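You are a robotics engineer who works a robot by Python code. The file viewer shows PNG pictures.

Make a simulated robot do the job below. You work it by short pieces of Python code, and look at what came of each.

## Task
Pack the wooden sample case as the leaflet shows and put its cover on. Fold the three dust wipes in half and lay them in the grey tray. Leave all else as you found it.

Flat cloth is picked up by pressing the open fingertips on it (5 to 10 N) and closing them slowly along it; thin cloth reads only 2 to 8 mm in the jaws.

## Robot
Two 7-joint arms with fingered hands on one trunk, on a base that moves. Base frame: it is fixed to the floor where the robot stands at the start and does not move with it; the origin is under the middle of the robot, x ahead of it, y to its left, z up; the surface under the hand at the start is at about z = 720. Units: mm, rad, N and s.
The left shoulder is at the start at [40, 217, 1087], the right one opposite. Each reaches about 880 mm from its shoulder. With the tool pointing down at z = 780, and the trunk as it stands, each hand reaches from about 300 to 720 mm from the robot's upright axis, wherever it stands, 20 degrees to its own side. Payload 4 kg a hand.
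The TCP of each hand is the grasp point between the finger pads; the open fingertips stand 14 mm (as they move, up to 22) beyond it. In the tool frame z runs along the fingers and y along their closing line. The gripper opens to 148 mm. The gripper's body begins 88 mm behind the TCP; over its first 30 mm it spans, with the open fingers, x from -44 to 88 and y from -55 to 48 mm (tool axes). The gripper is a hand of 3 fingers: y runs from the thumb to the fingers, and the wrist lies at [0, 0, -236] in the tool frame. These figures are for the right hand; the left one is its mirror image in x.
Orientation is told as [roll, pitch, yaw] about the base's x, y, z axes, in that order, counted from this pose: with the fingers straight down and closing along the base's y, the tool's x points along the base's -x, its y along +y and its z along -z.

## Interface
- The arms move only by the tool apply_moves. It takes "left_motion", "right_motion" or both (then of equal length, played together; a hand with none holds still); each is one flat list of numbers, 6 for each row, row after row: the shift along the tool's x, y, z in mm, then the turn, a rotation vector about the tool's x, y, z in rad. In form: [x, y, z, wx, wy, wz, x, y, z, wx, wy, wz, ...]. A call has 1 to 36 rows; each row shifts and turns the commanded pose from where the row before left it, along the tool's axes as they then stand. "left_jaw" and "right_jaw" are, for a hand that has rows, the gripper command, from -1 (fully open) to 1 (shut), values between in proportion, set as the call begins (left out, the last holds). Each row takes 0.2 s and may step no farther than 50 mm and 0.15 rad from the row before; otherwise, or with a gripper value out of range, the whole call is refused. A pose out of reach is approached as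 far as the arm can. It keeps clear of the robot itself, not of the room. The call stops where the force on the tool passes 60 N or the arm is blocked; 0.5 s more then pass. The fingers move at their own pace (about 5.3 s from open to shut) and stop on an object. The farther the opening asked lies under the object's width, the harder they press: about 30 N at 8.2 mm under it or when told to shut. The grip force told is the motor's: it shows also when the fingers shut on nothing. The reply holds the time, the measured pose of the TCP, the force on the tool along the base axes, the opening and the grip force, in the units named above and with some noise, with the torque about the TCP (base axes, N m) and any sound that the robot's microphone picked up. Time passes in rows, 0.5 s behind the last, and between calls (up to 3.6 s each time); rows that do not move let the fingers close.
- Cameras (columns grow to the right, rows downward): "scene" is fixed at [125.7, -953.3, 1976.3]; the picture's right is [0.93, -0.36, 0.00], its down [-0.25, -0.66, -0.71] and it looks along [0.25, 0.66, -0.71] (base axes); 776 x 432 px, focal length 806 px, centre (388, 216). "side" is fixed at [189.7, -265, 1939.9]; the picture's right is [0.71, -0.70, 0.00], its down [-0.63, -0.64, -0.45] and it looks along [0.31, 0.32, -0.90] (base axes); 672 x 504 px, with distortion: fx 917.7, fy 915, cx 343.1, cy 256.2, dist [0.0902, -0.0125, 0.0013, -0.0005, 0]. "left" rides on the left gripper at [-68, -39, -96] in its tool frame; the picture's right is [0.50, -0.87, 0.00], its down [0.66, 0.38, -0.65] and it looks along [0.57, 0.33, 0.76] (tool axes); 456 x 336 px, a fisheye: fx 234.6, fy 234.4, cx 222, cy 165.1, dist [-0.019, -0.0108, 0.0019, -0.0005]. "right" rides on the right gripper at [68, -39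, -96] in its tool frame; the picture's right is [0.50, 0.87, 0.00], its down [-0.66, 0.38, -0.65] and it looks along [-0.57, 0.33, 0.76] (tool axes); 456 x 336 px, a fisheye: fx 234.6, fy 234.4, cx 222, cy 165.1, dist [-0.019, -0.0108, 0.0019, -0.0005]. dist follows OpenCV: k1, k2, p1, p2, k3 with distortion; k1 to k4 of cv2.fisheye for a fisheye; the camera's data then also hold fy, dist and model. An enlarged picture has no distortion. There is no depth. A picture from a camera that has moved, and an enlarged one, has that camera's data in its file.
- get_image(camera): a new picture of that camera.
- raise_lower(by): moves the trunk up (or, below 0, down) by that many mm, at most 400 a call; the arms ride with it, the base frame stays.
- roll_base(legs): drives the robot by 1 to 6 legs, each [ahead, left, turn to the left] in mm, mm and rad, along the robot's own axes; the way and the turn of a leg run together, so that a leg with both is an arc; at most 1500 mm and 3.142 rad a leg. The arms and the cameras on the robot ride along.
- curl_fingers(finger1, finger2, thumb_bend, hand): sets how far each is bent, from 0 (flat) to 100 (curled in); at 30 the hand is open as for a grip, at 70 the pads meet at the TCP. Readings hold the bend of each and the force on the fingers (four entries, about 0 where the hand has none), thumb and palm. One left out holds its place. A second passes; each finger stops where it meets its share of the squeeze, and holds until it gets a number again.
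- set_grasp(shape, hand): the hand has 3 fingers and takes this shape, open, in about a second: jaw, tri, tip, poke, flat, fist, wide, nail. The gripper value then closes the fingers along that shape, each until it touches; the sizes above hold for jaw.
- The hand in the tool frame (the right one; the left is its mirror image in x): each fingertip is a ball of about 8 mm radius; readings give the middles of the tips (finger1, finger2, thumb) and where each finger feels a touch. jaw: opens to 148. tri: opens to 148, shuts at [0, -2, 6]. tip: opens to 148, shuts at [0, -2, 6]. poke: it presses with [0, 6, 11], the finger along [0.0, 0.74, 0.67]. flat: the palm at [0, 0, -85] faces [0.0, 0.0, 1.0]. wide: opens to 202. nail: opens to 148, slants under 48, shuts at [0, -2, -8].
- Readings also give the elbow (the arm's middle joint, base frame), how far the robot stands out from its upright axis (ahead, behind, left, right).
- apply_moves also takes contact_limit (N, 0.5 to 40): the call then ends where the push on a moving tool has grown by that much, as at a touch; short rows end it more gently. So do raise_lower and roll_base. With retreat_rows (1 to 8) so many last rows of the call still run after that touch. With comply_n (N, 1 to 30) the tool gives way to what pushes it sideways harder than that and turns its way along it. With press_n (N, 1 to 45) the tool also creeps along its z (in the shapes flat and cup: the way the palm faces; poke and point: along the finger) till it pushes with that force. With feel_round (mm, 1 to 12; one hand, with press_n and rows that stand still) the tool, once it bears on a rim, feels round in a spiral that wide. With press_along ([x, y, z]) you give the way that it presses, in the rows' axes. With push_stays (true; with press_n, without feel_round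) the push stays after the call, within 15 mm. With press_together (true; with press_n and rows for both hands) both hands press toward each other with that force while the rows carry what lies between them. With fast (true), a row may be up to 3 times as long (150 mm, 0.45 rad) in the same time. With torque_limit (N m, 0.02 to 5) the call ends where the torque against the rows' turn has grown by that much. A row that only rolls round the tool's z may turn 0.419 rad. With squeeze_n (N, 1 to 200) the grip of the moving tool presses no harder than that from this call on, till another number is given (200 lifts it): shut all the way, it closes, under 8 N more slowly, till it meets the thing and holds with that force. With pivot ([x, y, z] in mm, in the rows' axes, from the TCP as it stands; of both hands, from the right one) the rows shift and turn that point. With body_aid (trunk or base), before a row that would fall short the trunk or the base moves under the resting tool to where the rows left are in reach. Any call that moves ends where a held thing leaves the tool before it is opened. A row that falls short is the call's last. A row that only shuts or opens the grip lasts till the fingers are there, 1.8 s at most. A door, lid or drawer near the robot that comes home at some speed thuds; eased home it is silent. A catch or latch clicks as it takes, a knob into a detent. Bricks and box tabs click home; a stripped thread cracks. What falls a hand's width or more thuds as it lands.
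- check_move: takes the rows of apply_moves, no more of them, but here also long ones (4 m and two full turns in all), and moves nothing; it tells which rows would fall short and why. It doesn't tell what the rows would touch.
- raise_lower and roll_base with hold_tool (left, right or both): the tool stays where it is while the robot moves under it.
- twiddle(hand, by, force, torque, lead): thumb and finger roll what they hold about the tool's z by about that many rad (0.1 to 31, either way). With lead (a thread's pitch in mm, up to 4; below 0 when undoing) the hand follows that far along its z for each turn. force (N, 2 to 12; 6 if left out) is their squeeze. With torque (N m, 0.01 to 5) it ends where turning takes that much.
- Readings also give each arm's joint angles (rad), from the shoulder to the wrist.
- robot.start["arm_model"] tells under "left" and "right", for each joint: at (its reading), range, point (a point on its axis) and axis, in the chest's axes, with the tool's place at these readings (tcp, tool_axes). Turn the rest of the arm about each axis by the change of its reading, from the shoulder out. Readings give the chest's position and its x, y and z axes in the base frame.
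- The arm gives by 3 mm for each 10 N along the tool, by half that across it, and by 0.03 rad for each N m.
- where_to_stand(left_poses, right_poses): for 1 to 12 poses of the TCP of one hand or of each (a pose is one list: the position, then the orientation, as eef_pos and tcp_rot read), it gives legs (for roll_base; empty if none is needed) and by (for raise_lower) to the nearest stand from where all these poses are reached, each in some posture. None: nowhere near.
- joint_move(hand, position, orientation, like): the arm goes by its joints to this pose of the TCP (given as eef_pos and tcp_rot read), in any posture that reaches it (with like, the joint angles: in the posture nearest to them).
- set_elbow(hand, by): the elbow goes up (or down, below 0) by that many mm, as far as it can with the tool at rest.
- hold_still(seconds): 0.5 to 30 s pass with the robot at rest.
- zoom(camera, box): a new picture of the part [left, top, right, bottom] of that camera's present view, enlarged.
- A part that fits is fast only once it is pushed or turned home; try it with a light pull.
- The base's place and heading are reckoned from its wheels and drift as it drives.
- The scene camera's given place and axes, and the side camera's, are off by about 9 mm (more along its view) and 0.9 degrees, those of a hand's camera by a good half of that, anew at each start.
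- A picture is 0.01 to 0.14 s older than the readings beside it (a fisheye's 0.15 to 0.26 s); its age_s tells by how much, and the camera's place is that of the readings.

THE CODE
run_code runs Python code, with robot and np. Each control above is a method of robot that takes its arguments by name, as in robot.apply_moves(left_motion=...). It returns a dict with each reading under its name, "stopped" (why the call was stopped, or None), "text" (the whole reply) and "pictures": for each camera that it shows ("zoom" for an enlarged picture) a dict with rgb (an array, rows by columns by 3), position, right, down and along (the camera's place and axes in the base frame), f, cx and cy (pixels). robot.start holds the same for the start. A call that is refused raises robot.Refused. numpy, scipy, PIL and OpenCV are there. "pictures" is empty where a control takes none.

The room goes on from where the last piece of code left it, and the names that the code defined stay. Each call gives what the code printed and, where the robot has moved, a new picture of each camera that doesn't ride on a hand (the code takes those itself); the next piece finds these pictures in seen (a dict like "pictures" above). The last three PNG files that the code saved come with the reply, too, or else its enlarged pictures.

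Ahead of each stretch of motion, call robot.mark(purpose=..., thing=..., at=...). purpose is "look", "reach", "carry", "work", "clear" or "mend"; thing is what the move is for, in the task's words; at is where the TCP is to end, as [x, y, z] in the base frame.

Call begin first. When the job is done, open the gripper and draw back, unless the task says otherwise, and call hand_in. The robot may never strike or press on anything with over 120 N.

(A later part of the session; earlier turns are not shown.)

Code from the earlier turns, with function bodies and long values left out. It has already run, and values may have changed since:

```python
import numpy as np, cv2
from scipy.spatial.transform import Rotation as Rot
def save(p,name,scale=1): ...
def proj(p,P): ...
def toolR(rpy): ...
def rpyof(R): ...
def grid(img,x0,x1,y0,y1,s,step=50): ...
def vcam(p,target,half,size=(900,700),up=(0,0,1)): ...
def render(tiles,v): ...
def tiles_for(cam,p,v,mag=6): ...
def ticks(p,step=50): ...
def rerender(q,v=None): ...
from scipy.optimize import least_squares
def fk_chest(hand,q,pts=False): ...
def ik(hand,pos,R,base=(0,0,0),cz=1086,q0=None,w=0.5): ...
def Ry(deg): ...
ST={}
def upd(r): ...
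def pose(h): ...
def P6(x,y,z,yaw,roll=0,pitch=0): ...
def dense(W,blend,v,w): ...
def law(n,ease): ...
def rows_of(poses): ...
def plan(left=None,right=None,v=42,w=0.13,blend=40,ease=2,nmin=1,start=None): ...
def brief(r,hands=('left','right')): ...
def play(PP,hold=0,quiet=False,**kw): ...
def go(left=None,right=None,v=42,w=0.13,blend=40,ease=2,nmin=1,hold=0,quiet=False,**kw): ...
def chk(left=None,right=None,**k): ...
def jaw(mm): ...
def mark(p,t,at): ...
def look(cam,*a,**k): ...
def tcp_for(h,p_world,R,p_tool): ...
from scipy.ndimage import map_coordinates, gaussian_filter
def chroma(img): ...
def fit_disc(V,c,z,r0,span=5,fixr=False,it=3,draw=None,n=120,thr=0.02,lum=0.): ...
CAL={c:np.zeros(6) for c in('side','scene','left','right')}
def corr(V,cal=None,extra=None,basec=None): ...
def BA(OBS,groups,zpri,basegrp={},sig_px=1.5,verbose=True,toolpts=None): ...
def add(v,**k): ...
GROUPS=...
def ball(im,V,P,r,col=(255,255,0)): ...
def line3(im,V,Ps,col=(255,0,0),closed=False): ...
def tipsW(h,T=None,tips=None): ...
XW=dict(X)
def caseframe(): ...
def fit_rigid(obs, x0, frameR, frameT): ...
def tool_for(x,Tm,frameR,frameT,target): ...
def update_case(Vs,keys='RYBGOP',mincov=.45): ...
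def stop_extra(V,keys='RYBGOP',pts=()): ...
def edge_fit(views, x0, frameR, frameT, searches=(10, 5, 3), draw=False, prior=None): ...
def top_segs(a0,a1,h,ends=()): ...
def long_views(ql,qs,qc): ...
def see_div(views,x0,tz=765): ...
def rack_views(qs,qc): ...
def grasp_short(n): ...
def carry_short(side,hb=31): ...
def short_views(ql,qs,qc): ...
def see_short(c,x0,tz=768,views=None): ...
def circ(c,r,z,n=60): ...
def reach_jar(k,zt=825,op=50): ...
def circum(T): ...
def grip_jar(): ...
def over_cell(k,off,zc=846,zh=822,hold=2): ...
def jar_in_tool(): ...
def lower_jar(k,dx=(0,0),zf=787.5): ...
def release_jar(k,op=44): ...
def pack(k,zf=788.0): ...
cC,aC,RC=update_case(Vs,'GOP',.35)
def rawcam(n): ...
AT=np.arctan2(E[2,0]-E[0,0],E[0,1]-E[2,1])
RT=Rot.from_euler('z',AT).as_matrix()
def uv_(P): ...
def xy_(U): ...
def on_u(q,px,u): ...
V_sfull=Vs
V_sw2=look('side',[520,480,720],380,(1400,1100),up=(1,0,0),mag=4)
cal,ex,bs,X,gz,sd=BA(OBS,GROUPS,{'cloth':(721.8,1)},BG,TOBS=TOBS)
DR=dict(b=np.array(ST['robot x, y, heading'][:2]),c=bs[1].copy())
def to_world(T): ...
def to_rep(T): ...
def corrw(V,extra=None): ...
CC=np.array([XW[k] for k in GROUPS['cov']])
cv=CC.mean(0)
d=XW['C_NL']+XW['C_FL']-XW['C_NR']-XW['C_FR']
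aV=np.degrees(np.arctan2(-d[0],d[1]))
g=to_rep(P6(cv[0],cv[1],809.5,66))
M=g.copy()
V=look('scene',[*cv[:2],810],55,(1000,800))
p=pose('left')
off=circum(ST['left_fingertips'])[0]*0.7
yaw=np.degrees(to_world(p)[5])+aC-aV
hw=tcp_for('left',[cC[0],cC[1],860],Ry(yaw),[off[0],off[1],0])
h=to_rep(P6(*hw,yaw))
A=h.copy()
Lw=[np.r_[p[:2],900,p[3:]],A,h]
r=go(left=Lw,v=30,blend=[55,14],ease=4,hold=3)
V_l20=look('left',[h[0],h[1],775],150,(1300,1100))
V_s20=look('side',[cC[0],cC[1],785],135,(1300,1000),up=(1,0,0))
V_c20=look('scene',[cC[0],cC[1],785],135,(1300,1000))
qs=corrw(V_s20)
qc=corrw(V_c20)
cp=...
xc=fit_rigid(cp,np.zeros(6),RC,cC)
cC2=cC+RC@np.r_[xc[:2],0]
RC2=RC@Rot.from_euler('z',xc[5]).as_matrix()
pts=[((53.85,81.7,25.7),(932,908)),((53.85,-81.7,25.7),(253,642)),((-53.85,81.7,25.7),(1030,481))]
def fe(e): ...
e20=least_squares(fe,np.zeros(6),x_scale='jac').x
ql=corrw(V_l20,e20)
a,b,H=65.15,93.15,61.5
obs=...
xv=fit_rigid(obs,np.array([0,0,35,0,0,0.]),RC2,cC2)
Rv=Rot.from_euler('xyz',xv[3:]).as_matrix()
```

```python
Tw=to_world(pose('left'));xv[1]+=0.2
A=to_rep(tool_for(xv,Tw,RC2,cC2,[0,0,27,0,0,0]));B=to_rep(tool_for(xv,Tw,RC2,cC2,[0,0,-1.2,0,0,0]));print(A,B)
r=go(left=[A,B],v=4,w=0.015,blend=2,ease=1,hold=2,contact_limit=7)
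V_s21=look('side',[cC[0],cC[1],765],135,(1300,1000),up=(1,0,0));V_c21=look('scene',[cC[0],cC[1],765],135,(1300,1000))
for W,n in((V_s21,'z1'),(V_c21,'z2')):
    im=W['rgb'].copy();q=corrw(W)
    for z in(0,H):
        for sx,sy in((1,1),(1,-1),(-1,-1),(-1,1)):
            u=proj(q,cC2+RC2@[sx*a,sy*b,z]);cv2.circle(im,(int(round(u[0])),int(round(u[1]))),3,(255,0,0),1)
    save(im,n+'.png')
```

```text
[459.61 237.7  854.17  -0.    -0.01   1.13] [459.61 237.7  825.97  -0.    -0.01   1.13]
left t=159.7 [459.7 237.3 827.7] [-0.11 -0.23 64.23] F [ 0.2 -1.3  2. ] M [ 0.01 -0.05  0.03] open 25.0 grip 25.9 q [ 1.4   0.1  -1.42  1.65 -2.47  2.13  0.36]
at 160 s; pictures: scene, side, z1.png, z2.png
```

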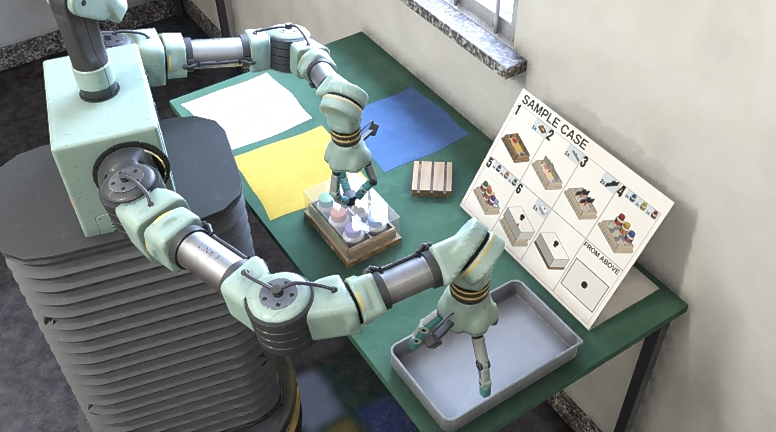

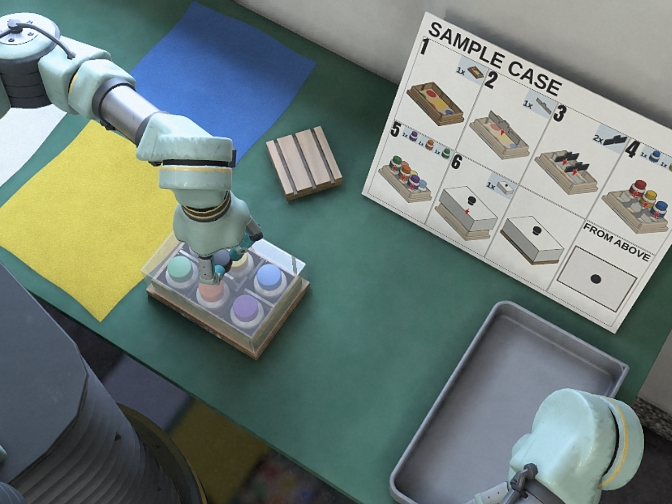

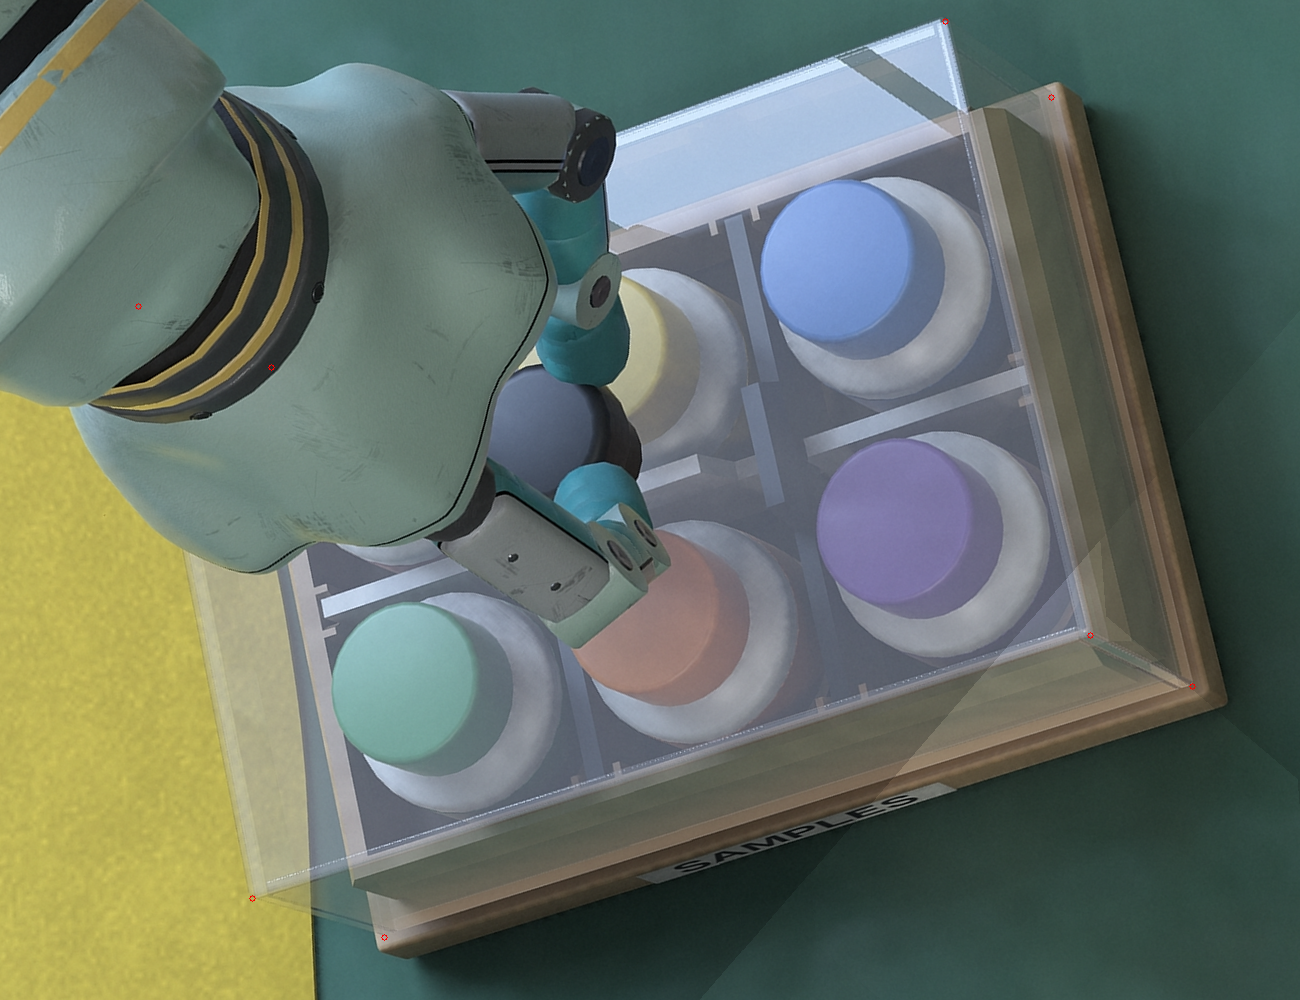

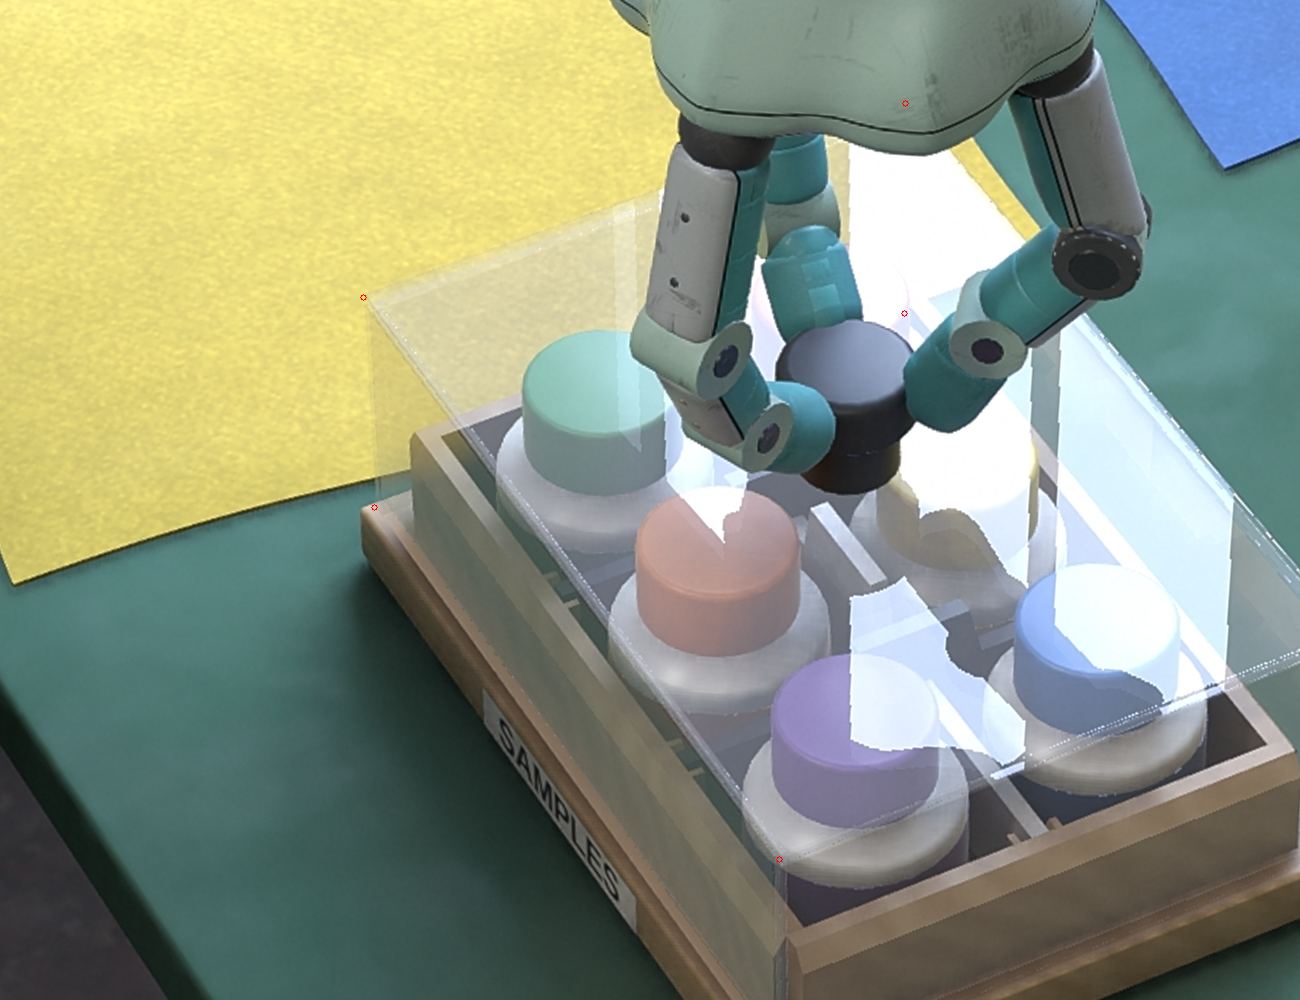

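```python
mark('clear','cover',pose('left'))
r=upd(robot.apply_moves(left_motion=[0.]*6,left_jaw=jaw(50))); brief(r,('left',))
def orthoT(q,u0,u1,v0,v1,z,s):
    H=int((u1-u0)*s);W=int((v1-v0)*s);U=u1-(np.arange(H)+.5)/s;Vv=v1-(np.arange(W)+.5)/s
    UU,VV=np.meshgrid(U,Vv,indexing='ij');P=xy_(np.c_[UU.ravel(),VV.ravel(),np.full(UU.size,z)])
    uv=proj(q,P).reshape(H,W,2).astype(np.float32)
    return cv2.remap(np.asarray(q['rgb']).astype(np.uint8),uv[...,0],uv[...,1],cv2.INTER_CUBIC)
im=orthoT(corr(V_sw2),340,940,200,560,722,2.0);save(grid(im,340,940,200,560,2.0),'z1.png')
V=look('side',xy_([787,372,722]),150,(1300,1200),up=(1,0,0))
im=orthoT(corr(V),640,940,220,520,722,4.0).astype(float);g=im.sum(2);g=(g-gaussian_filter(g,40));g=gaussian_filter(g,4)
save(np.clip(128+g*14,0,255),'z2.png')
V_st=look('side',xy_([523,-298,740]),200,(1200,1200),up=(1,0,0),mag=4);V_ct=look('scene',xy_([523,-298,740]),210,(1300,1000),mag=4)
save(np.hstack([grid(orthoT(corr(V_st),340,720,-420,-170,z,2.2),340,720,-420,-170,2.2) for z in (763,724)]),'z3.png')
```

```text
left t=160.9 [459.8 237.3 826.3] [ 0.   -0.23 64.23] F [-0.3 -0.2  0.4] M [ 0.02 -0.05  0.02] open 50.9 grip 0.0 q [ 1.4   0.1  -1.42  1.65 -2.47  2.13  0.36]
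at 161 s; pictures: scene, side, z1.png, z2.png, z3.png
```

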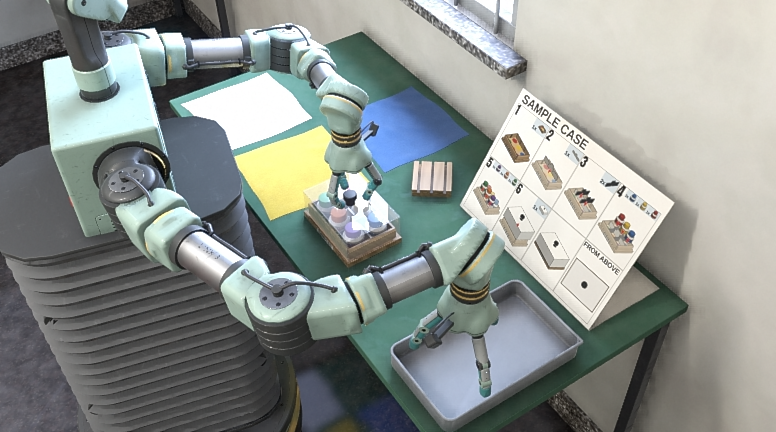

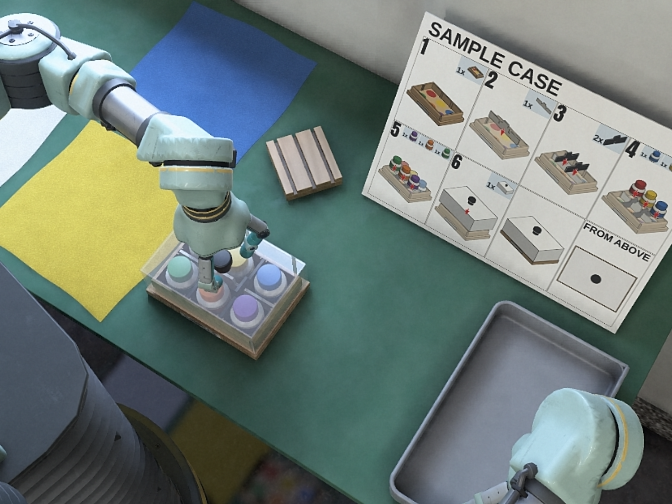

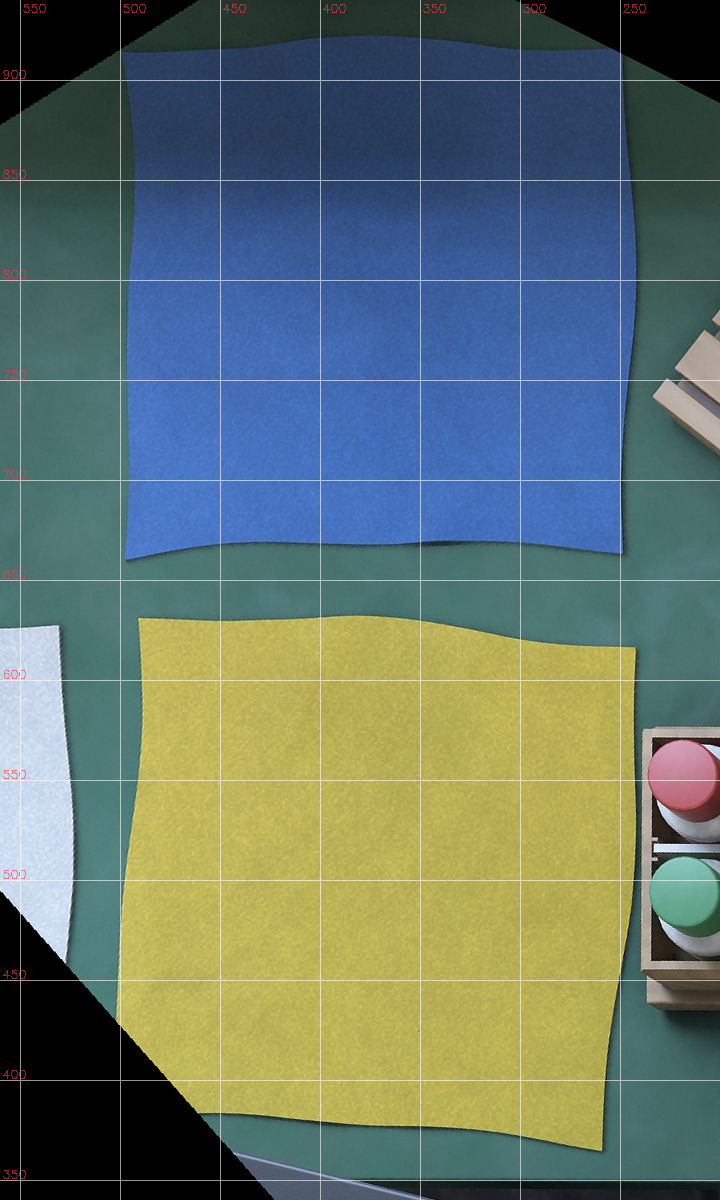

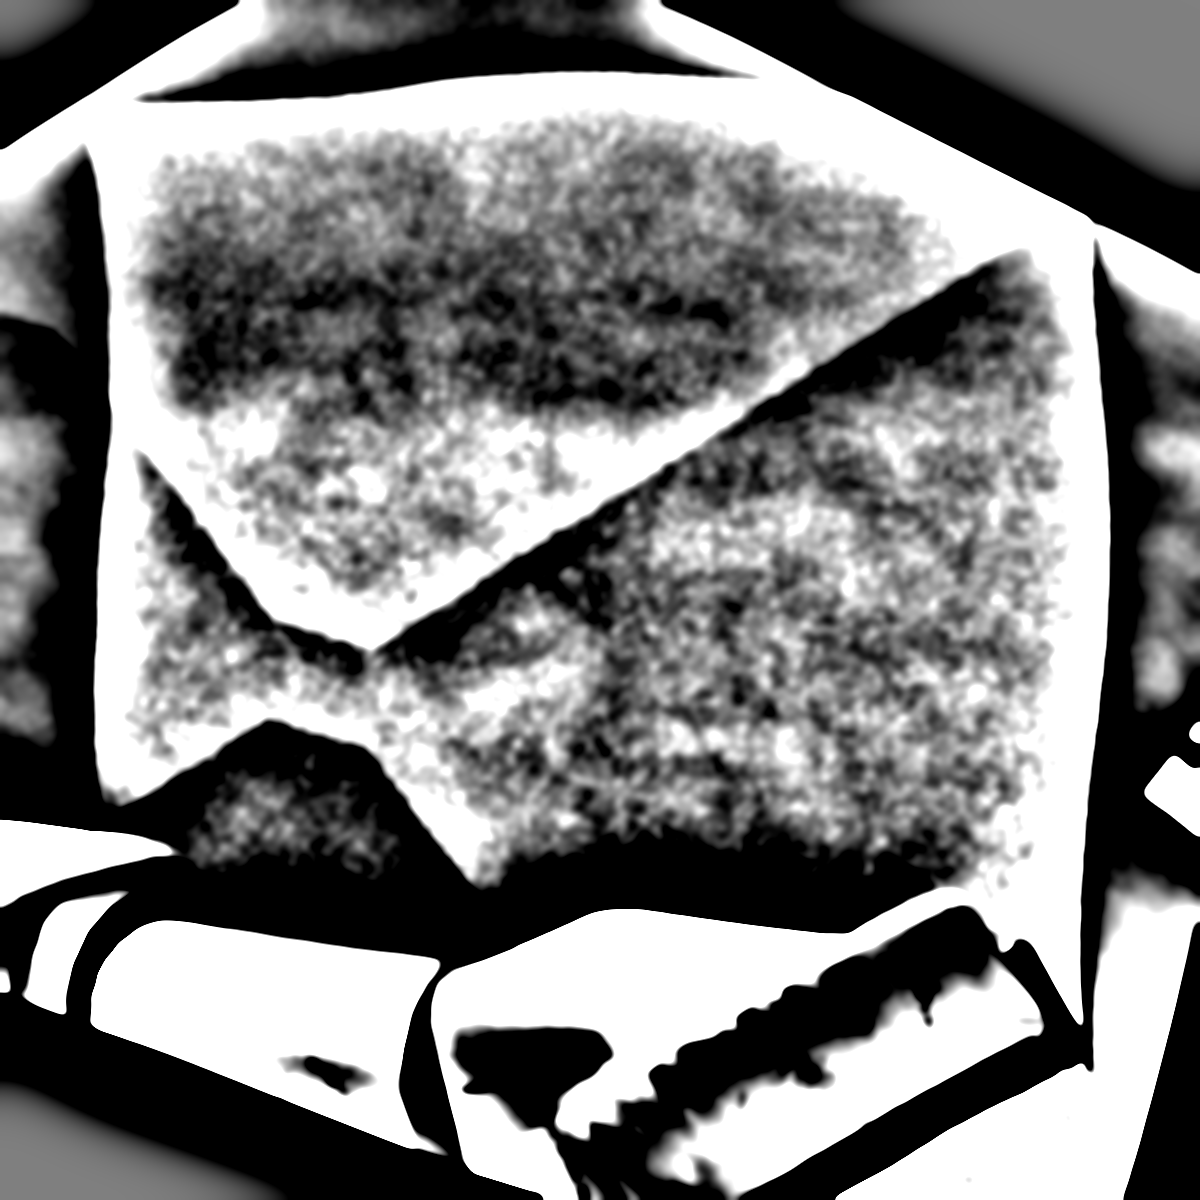

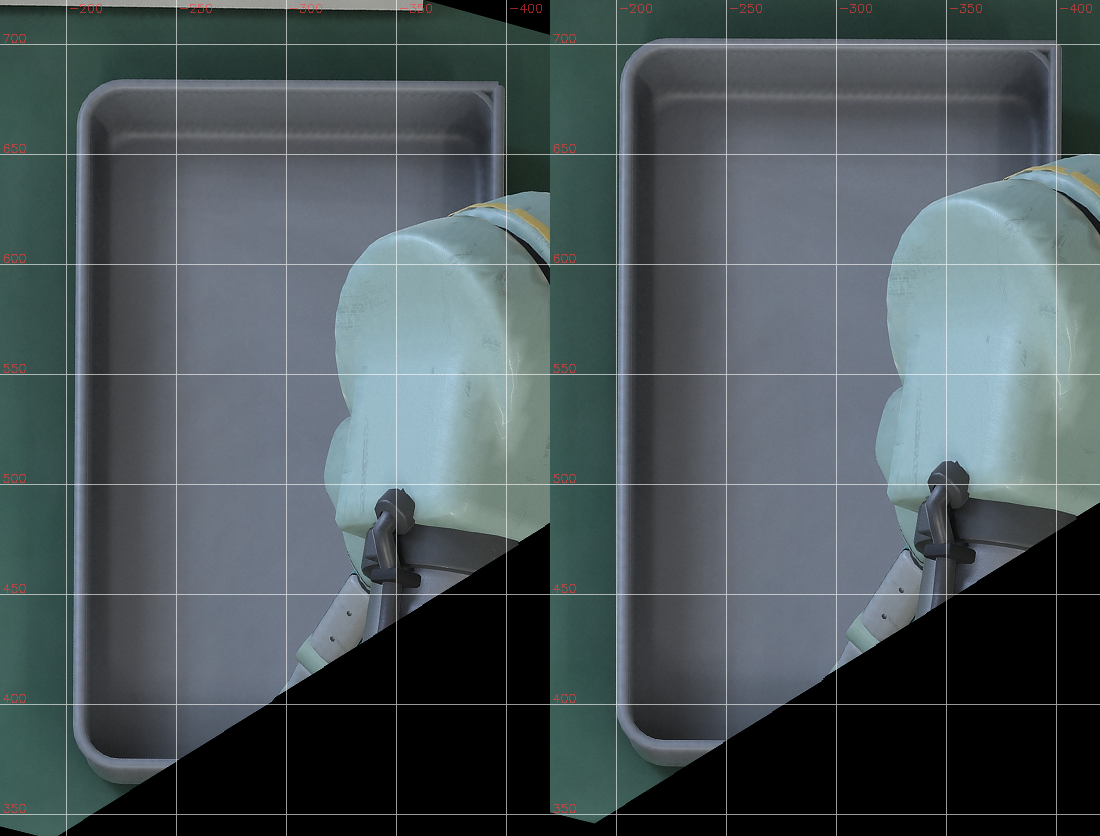

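```python
import matplotlib
matplotlib.use('Agg');import matplotlib.pyplot as plt
def outline(q,along,rng,across,z=722):
    s=np.arange(rng[0],rng[1],.5);o=np.arange(across[0],across[1],.1);S,O=np.meshgrid(s,o,indexing='ij')
    U=np.stack([S,O,np.full(S.shape,z)],-1) if along=='u' else np.stack([O,S,np.full(S.shape,z)],-1)
    uv=proj(q,xy_(U.reshape(-1,3))).reshape(*S.shape,2);ch=chroma(q['rgb'])
    g=np.stack([map_coordinates(ch[...,j],[uv[...,1],uv[...,0]],order=1) for j in range(3)],-1)
    d=gaussian_filter(np.linalg.norm(g[:,8:]-g[:,:-8],axis=2),(1.5,2));return s,o[d.argmax(1)+4]
q=corr(V_sw2);fig,ax=plt.subplots(4,2,figsize=(13,11))
for i,(al,rg,ac) in enumerate([('v',(245,488),(608,640)),('u',(368,612),(236,266)),('u',(664,910),(484,503)),('v',(250,495),(655,676))]):
    s,o=outline(q,al,rg,ac);ax[i,0].plot(s,o);ax[i,1].plot(s,np.gradient(gaussian_filter(o,4),s));ax[i,1].grid()
plt.tight_layout();plt.savefig('z1.png',dpi=90)
```

```text
Traceback (most recent call last):
  File "code71", line 2, in <module>
    import matplotlib
ModuleNotFoundError: No module named 'matplotlib'
at 161 s; pictures: none, as the robot has not moved
```

```python
def outline(q,along,rng,across,z=722):
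    s=np.arange(rng[0],rng[1],.5);o=np.arange(across[0],across[1],.1);S,O=np.meshgrid(s,o,indexing='ij')
    U=np.stack([S,O,np.full(S.shape,z)],-1) if along=='u' else np.stack([O,S,np.full(S.shape,z)],-1)
    uv=proj(q,xy_(U.reshape(-1,3))).reshape(*S.shape,2);ch=chroma(q['rgb'])
    g=np.stack([map_coordinates(ch[...,j],[uv[...,1],uv[...,0]],order=1) for j in range(3)],-1)
    d=gaussian_filter(np.linalg.norm(g[:,8:]-g[:,:-8],axis=2),(1.5,2));return s,o[d.argmax(1)+4]
q=corr(V_sw2);im=np.full((1000,1050,3),255,np.uint8)
for i,(al,rg,ac) in enumerate([('v',(245,488),(608,640)),('u',(368,612),(236,266)),('u',(664,910),(484,503)),('v',(250,495),(655,676))]):
    s,o=outline(q,al,rg,ac);d=np.gradient(gaussian_filter(o,4),s)
    for k in range(0,251,25): cv2.line(im,(20+4*k,0),(20+4*k,1000),(220,220,220),1)
    cv2.polylines(im,[np.c_[20+4*(s-s[0]),125+250*i-500*(d-d.mean())].astype(np.int32)],False,(0,0,200),1)
    cv2.polylines(im,[np.c_[20+4*(s-s[0]),125+250*i-12*(o-o.mean())].astype(np.int32)],False,(200,0,0),1)
save(im,'z1.png')
```

```text
at 161 s; pictures: z1.png
```

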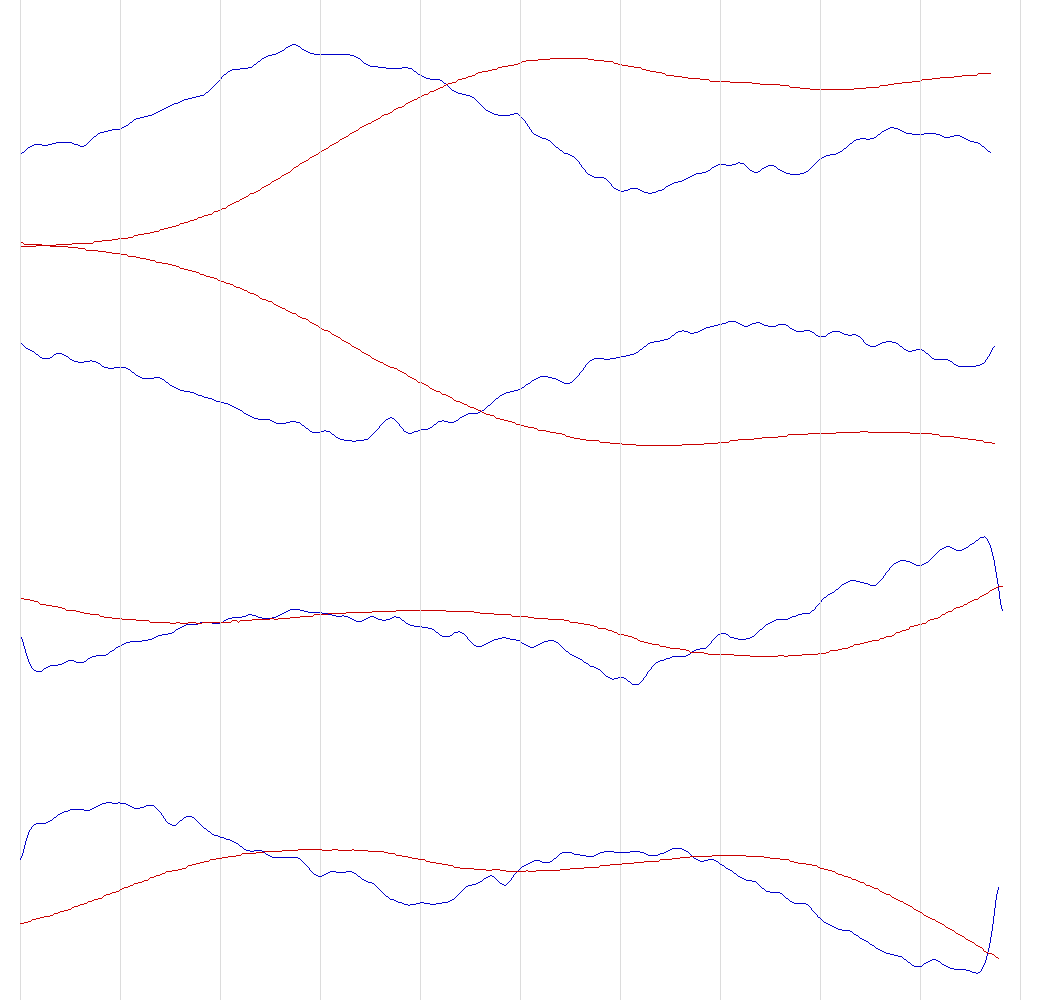

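```python
def relP(du,dv,z,yaw,b=None):
    b=np.array(ST['robot x, y, heading']) if b is None else b
    c,s=np.cos(b[2]),np.sin(b[2]);return P6(b[0]+c*du-s*dv,b[1]+s*du+c*dv,z,yaw+np.degrees(b[2]))
pl,pr=pose('left'),pose('right')
Lw=[np.r_[pl[:2],885,pl[3:]],relP(558,0,885,-4)];Rw=[relP(400,-250,900,-2),relP(360,14,885,-4)]
chk(left=Lw,right=Rw,v=40)
chk(left=Lw+[relP(558,0,736,-4)],right=Rw+[relP(360,14,736,-4)],v=48)
chk(left=Lw+[relP(580,0,980,0)],right=Rw+[relP(382,0,980,0)],v=48)
for h,P in(('left',relP(558,0,736,-4)),('right',relP(360,14,736,-4)),('left',relP(580,0,980,0)),('right',relP(382,0,980,0))):
    q,e,J=ik(h,P[:3],toolR(P[3:]),ST['robot x, y, heading'],1086,ST[h+'_joint angles']);print(h,q,round(e,1),J[3],J[4],J[5])
```

```text
17 rows every row is in reach
left fingertips at the last pose, as now bent (base frame): [[596.0, 304.0, 879.0], [540.0, 309.0, 879.0], [564.0, 258.0, 880.0]]
right fingertips at the last pose, as now bent (base frame): [[303.0, 354.0, 879.0], [444.0, 343.0, 879.0], [363.0, 226.0, 879.0]]
17 rows every row is in reach
left fingertips at the last pose, as now bent (base frame): [[596.0, 304.0, 730.0], [541.0, 309.0, 730.0], [565.0, 258.0, 731.0]]
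right fingertips at the last pose, as now bent (base frame): [[303.0, 354.0, 730.0], [444.0, 343.0, 730.0], [363.0, 226.0, 730.0]]
16 rows every row is in reach
left fingertips at the last pose, as now bent (base frame): [[617.0, 305.0, 974.0], [561.0, 307.0, 974.0], [588.0, 258.0, 975.0]]
right fingertips at the last pose, as now bent (base frame): [[321.0, 335.0, 974.0], [463.0, 334.0, 975.0], [390.0, 212.0, 974.0]]
left [ 1.36  0.12 -1.6   1.18 -2.27  1.74 -1.1 ] 0.0 [ 412.51  518.6  1011.86] [479.69 455.13 995.52] [567.43 289.57 971.71]
right [ 1.38  0.19 -1.76  1.97  1.85 -1.74  0.85] 0.0 [ 405.03   32.25 1014.15] [413.11 123.87 995.43] [369.67 306.14 971.71]
left [ 1.79  0.07 -1.54  1.01 -2.14  2.14 -1.35] 0.0 [ 411.31  499.31 1168.5 ] [ 484.75  443.83 1186.85] [ 589.42  289.28 1215.71]
right [ 2.1   0.23 -1.78  1.91  2.52 -1.6   0.48] 0.0 [ 362.99   18.43 1265.61] [ 390.33  107.96 1258.69] [ 391.5   291.87 1215.71]
at 161 s; pictures: scene, side
```

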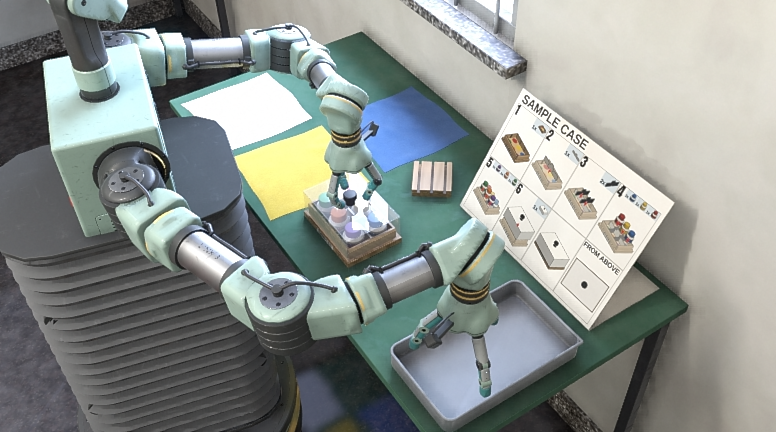

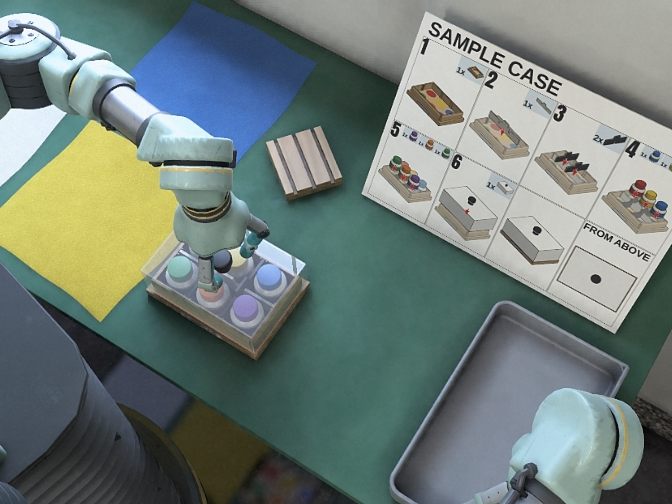

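```python
mark('reach','yellow wipe',xy_([603,401,736]))
r=upd(robot.curl_fingers(finger1=68,finger2=68,thumb_bend=33,hand='right'));print(ST['time'],ST['right_bend'],ST['right_fingertips'])
r=go(left=Lw,right=Rw,v=40,blend=35,ease=3);print(ST['right_bend'],ST['right_fingertips'])
r=upd(robot.curl_fingers(finger1=68,finger2=68,thumb_bend=33,hand='left'));print(ST['time'],ST['left_bend'],ST['left_fingertips'])
save(np.zeros((4,4,3)),'z1.png')
```

```text
163.1 [68.0, 68.0, 34.0] [[9.5, 5.3, 5.8], [-9.9, 6.3, 5.8], [0.4, -80.0, 5.6]]
left t=167.8 [567.3 290.3 884.8] [ 0.17  0.   -4.58] F [-0.7  0.   0. ] M [ 0.   -0.12  0.02] open 50.9 grip 0.0 q [ 1.65  0.14 -1.58  1.28 -2.13  1.94 -1.14]
right t=167.8 [369.  305.4 884.3] [-0.11  0.   -4.41] F [ 0.5 -0.3  0.1] M [0.06 0.09 0.01] open 71.6 grip 0.0 q [ 1.82  0.19 -1.73  2.06  2.23 -1.63  0.81]
[68.0, 68.0, 34.0] [[9.5, 5.3, 5.8], [-9.9, 6.3, 5.8], [0.4, -80.0, 5.6]]
169.2 [68.0, 68.0, 35.0] [[-10.1, 5.5, 6.1], [10.7, 5.5, 6.0], [0.6, -78.8, 6.5]]
at 169 s; pictures: scene, side
```

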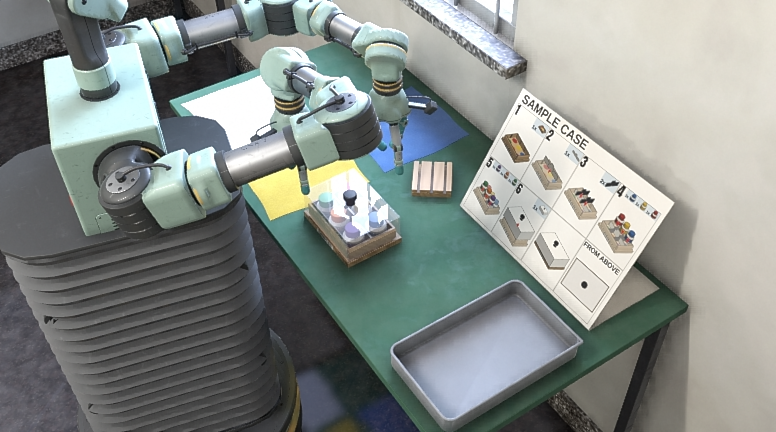

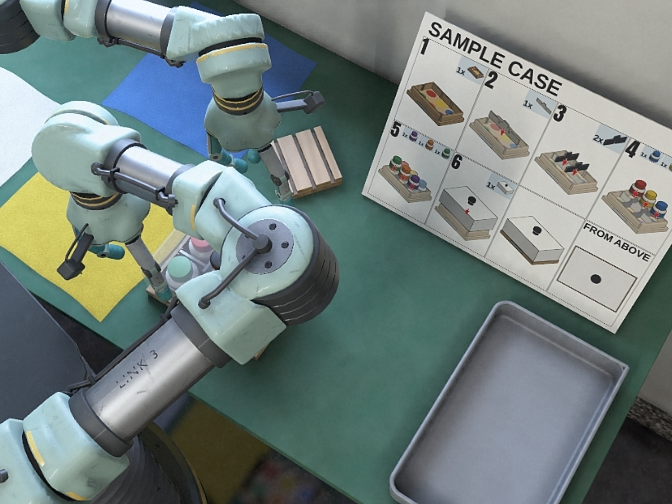

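```python
def leg_to(u0,v0,hd=0.):
    b=np.array(ST['robot x, y, heading']);w=to_world(np.r_[b[:2],0,0,0,b[2]]);t=xy_([u0,v0,0])[:2];th=AT+np.radians(hd)-w[5]
    d=Rot.from_euler('z',-(w[5]+th/2)).as_matrix()[:2,:2]@(t-w[:2])/np.sinc(th/2/np.pi)
    return [float(d[0]),float(d[1]),float(th)]
def roll_to(u0,v0,hd=0.):
    lg=leg_to(u0,v0,hd);print('leg',lg);r=upd(robot.roll_base(legs=[lg]));brief(r)
    b=np.array(ST['robot x, y, heading']);w=to_world(np.r_[b[:2],0,0,0,b[2]]);print('base uv',uv_(w[:3]),np.degrees(w[5]-AT))
    DR['c']=np.r_[w[:2]-b[:2],DR['c'][2]];DR['b']=b[:2].copy();return r
mark('reach','yellow wipe',xy_([604,401.5,736]))
r=roll_to(46.5,401.7)
r=upd(robot.hold_still(seconds=0.5))
V_l30=look('left',xy_([520,470,722]),230,(1200,1000),up=RT@[1,0,0],mag=3);V_r30=look('right',xy_([540,430,722]),230,(1200,1000),up=RT@[1,0,0],mag=3)
save(np.hstack([grid(orthoT(corrw(V),340,720,220,620,722,1.9),340,720,220,620,1.9) for V in(V_l30,V_r30)]),'z1.png')
```

```text
leg [-43.65472424825096, 106.0421585317117, 0.23971646365516416]
left t=171.2 [499.  523.4 884.9] [0.17 0.   9.63] F [-0.3  0.2  0. ] M [-0.03 -0.03  0.01] open 72.4 grip 0.0 q [ 1.65  0.14 -1.58  1.28 -2.13  1.94 -1.13]
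right t=171.2 [303.1 490.4 884.5] [-0.11  0.11  9.8 ] F [ 0.9 -0.5  0.1] M [0.06 0.17 0.  ] open 71.6 grip 0.1 q [ 1.83  0.19 -1.73  2.06  2.23 -1.63  0.81]
base uv [ 48.81 400.2    0.  ] 0.41731589248923706
at 172 s; pictures: scene, side, z1.png
```

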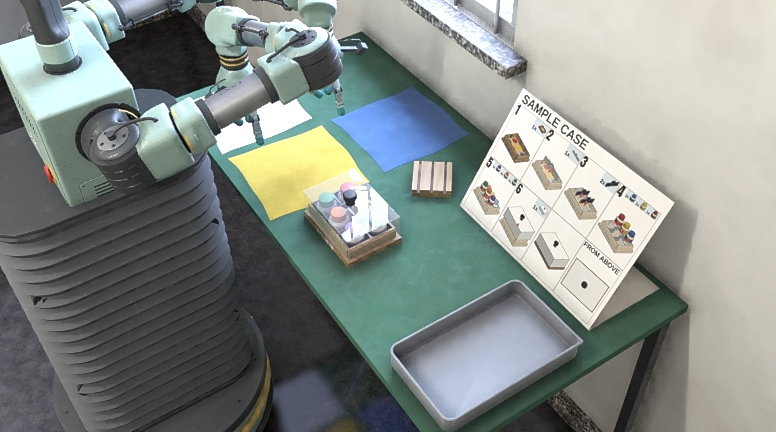

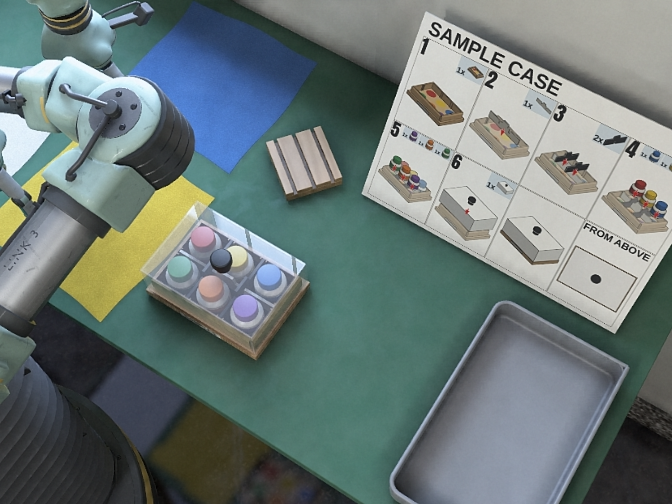

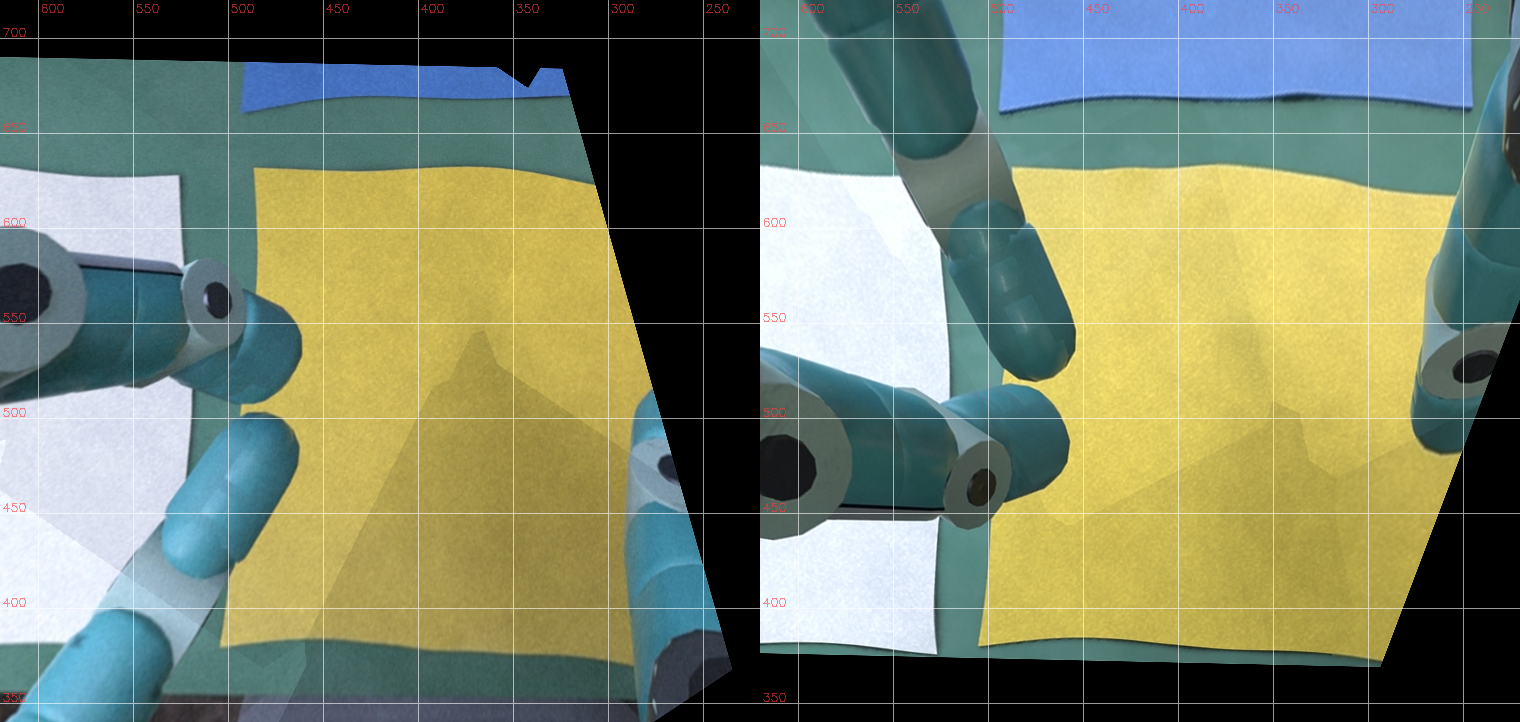

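```python
DR['c'][:2]+=xy_([-0.8,2.8,0])[:2]
def TP(u,v,z,yaw=0.,roll=0.,pitch=0.):
    # pose in the table frame -> reported base frame
    R=RT@toolR(np.radians([roll,pitch,yaw]));return to_rep(np.r_[xy_([u,v,z]),rpyof(R)])
def curT(h):
    w=to_world(pose(h));return np.r_[uv_(w[:3]),np.degrees(rpyof(RT.T@toolR(w[3:])))]
def astride(u,v,z,yaw,d=37.,roll=0.): a=np.radians(yaw);return TP(u-d*np.sin(a),v+d*np.cos(a),z,yaw,roll)
def fing(h): print(h,curT(h),'bend',ST[h+'_bend'],'tips',ST[h+'_fingertips'],'f',ST[h+'_finger forces'],'F',ST[h+'_ft_force'],'M',ST[h+'_moment'],'open',ST[h+'_opening'])
A=astride(602,364.5,742,-4,roll=0.4);B=astride(404,379,742,-4,roll=0.4)
mark('reach','yellow wipe',A-[0,0,8,0,0,0])
r=go(left=[A],right=[B],v=30,ease=3)
r=upd(robot.apply_moves(left_motion=[0.]*30,right_motion=[0.]*30,press_n=7));brief(r);fing('left');fing('right')
```

```text
left t=173.7 [499.8 519.9 741.9] [0.29 0.11 9.11] F [0.3 0.1 0.4] M [-0.01  0.03  0.02] open 72.4 grip 0.0 q [ 1.4   0.11 -1.65  1.2  -2.22  1.71 -1.06]
right t=173.7 [304.  489.2 742.1] [ 0.17 -0.11  9.28] F [0.1 0.5 0. ] M [-0.09  0.03  0.01] open 71.6 grip 0.0 q [ 1.5   0.18 -1.87  2.01  1.83 -1.57  0.84]
left t=175.1 [500.2 520.1 735.6] [ 0.29 -0.11  9.11] F [-1.4  1.6  7.5] M [-0.01 -0.1   0.02] open 72.4 grip 0.1 q [ 1.39  0.11 -1.65  1.19 -2.22  1.7  -1.06]
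right t=175.1 [303.7 490.5 735.2] [ 0.29 -0.11  8.82] F [ 0.6 -0.6  8.1] M [0.03 0.12 0.02] open 70.9 grip 0.1 q [ 1.48  0.17 -1.88  2.    1.81 -1.57  0.84]
left [604.62 401.55 735.6    0.29  -0.11  -3.88] bend [68.0, 68.0, 34.0] tips [[-10.1, 5.5, 6.1], [10.7, 5.5, 6.0], [0.6, -80.0, 6.1]] f [0.0, 0.1, 0.0, 0.0, 0.1, 0.1] F [-1.4, 1.6, 7.5] M [-0.01, -0.1, 0.02] open 72.4
right [406.5  416.88 735.2    0.29  -0.11  -4.17] bend [69.0, 68.0, 34.0] tips [[10.4, 5.3, 5.6], [-9.6, 5.0, 5.0], [0.4, -80.0, 5.6]] f [0.0, 0.0, 0.0, 0.0, 0.0, 0.0] F [0.6, -0.6, 8.1] M [0.03, 0.12, 0.02] open 70.9
at 175 s; pictures: scene, side
```

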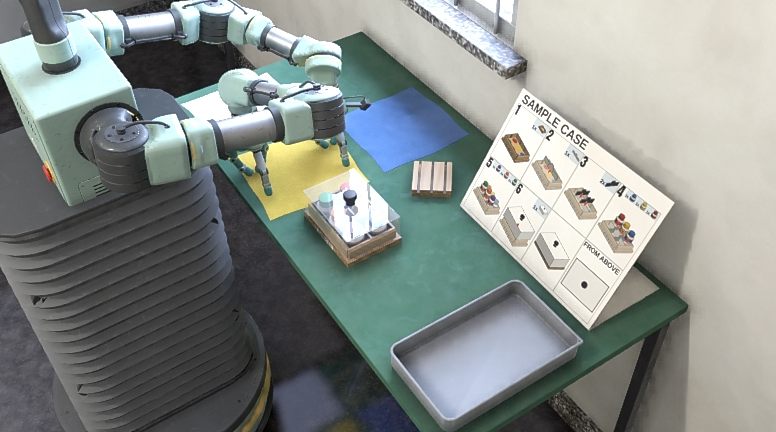

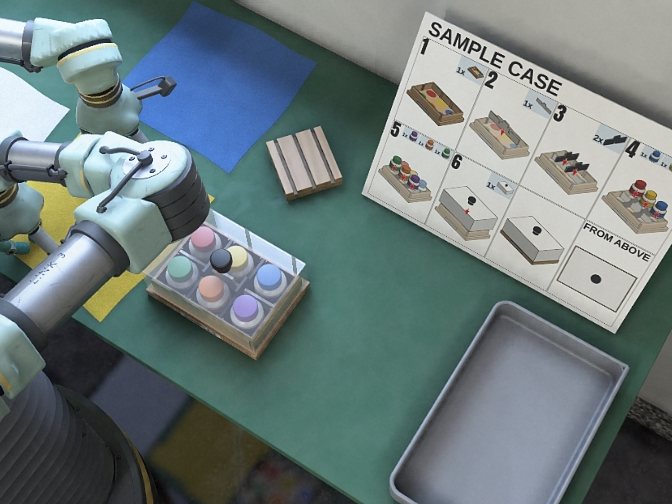

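```python
def share(h):
    R=toolR(pose(h)[3:]);M=R.T@np.array(ST[h+'_moment']);F=R.T@np.array(ST[h+'_ft_force']);yt=ST[h+'_fingertips'][2][1];yf=np.mean([t[1] for t in ST[h+'_fingertips'][:2]])
    # Mx = y*Fz - z*Fy
    Ft=((M[0]*1000+13*F[1])-yf*F[2])/(yt-yf);print(h,'Fz %.1f thumb %.1f Fy %.1f'%(-F[2],-Ft,F[1]),'z',pose(h)[2],'tips',ST[h+'_fingertips'])
mark('work','yellow wipe',pose('left'))
row=[0,0,0,-np.radians(1.3)/2,0,0]
r=upd(robot.apply_moves(left_motion=row*2+[0.]*12,right_motion=row*2+[0.]*12,press_n=8));brief(r);share('left');share('right')
```

```text
left t=176.1 [500.3 520.  735.5] [ 1.2  -0.11  9.11] F [-1.5  1.3  8.3] M [-0.18 -0.04 -0.01] open 72.4 grip 0.0 q [ 1.4   0.1  -1.66  1.18 -2.23  1.71 -1.06]
right t=176.1 [303.9 490.2 735.3] [ 1.09 -0.11  8.71] F [-0.5  0.2  8.3] M [-0.34  0.06 -0.02] open 71.3 grip 0.0 q [ 1.48  0.19 -1.87  2.    1.8  -1.56  0.83]
left Fz 8.3 thumb 2.9 Fy 1.7 z 735.5 tips [[-10.1, 5.5, 6.1], [10.0, 4.8, 5.5], [-0.4, -80.5, 5.8]]
right Fz 8.3 thumb 4.4 Fy 0.4 z 735.3 tips [[10.4, 5.3, 5.6], [-10.5, 5.2, 7.2], [0.4, -80.0, 5.6]]
at 176 s; pictures: scene, side
```

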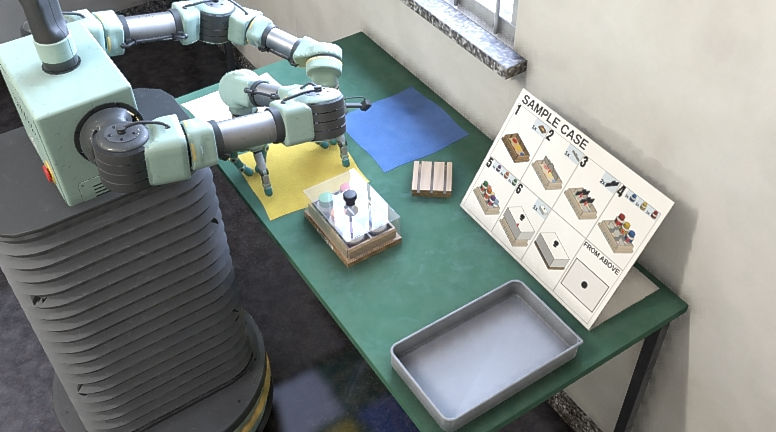

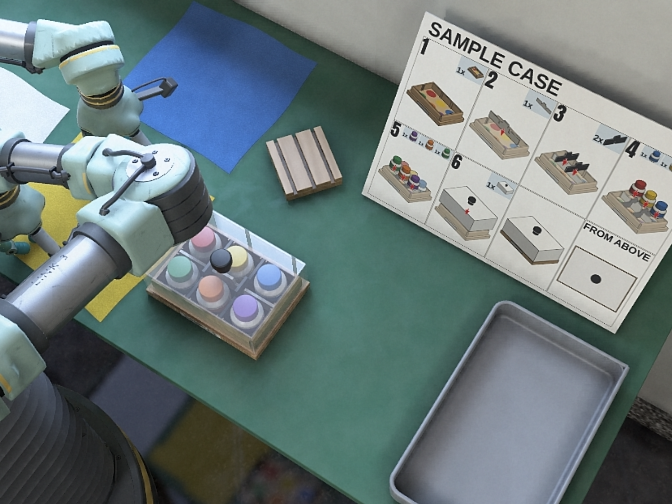

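```python
def handpics(n1='z1.png'):
    ims=[]
    for h in('left','right'):
        T=pose(h);V=look(h,T[:3]+toolR(T[3:])@[0,-15,5],120,(760,640),mag=2.5);ims.append(V['rgb'])
    save(np.hstack(ims),n1)
r=upd(robot.curl_fingers(thumb_bend=44,hand='left'));share('left')
r=upd(robot.curl_fingers(thumb_bend=50,hand='right'));share('right')
handpics()
V=look('scene',xy_([500,390,735]),190,(1100,800),mag=4);save(V,'z2.png')
```

```text
left Fz 8.4 thumb 3.7 Fy -0.2 z 735.6 tips [[-10.5, 6.8, 5.9], [10.7, 6.5, 5.8], [0.6, -59.9, 6.5]]
right Fz 9.5 thumb 6.9 Fy -3.2 z 735.3 tips [[9.5, 6.2, 5.4], [-9.8, 6.3, 5.9], [0.0, -48.9, 6.4]]
at 178 s; pictures: scene, side, z1.png, z2.png
```

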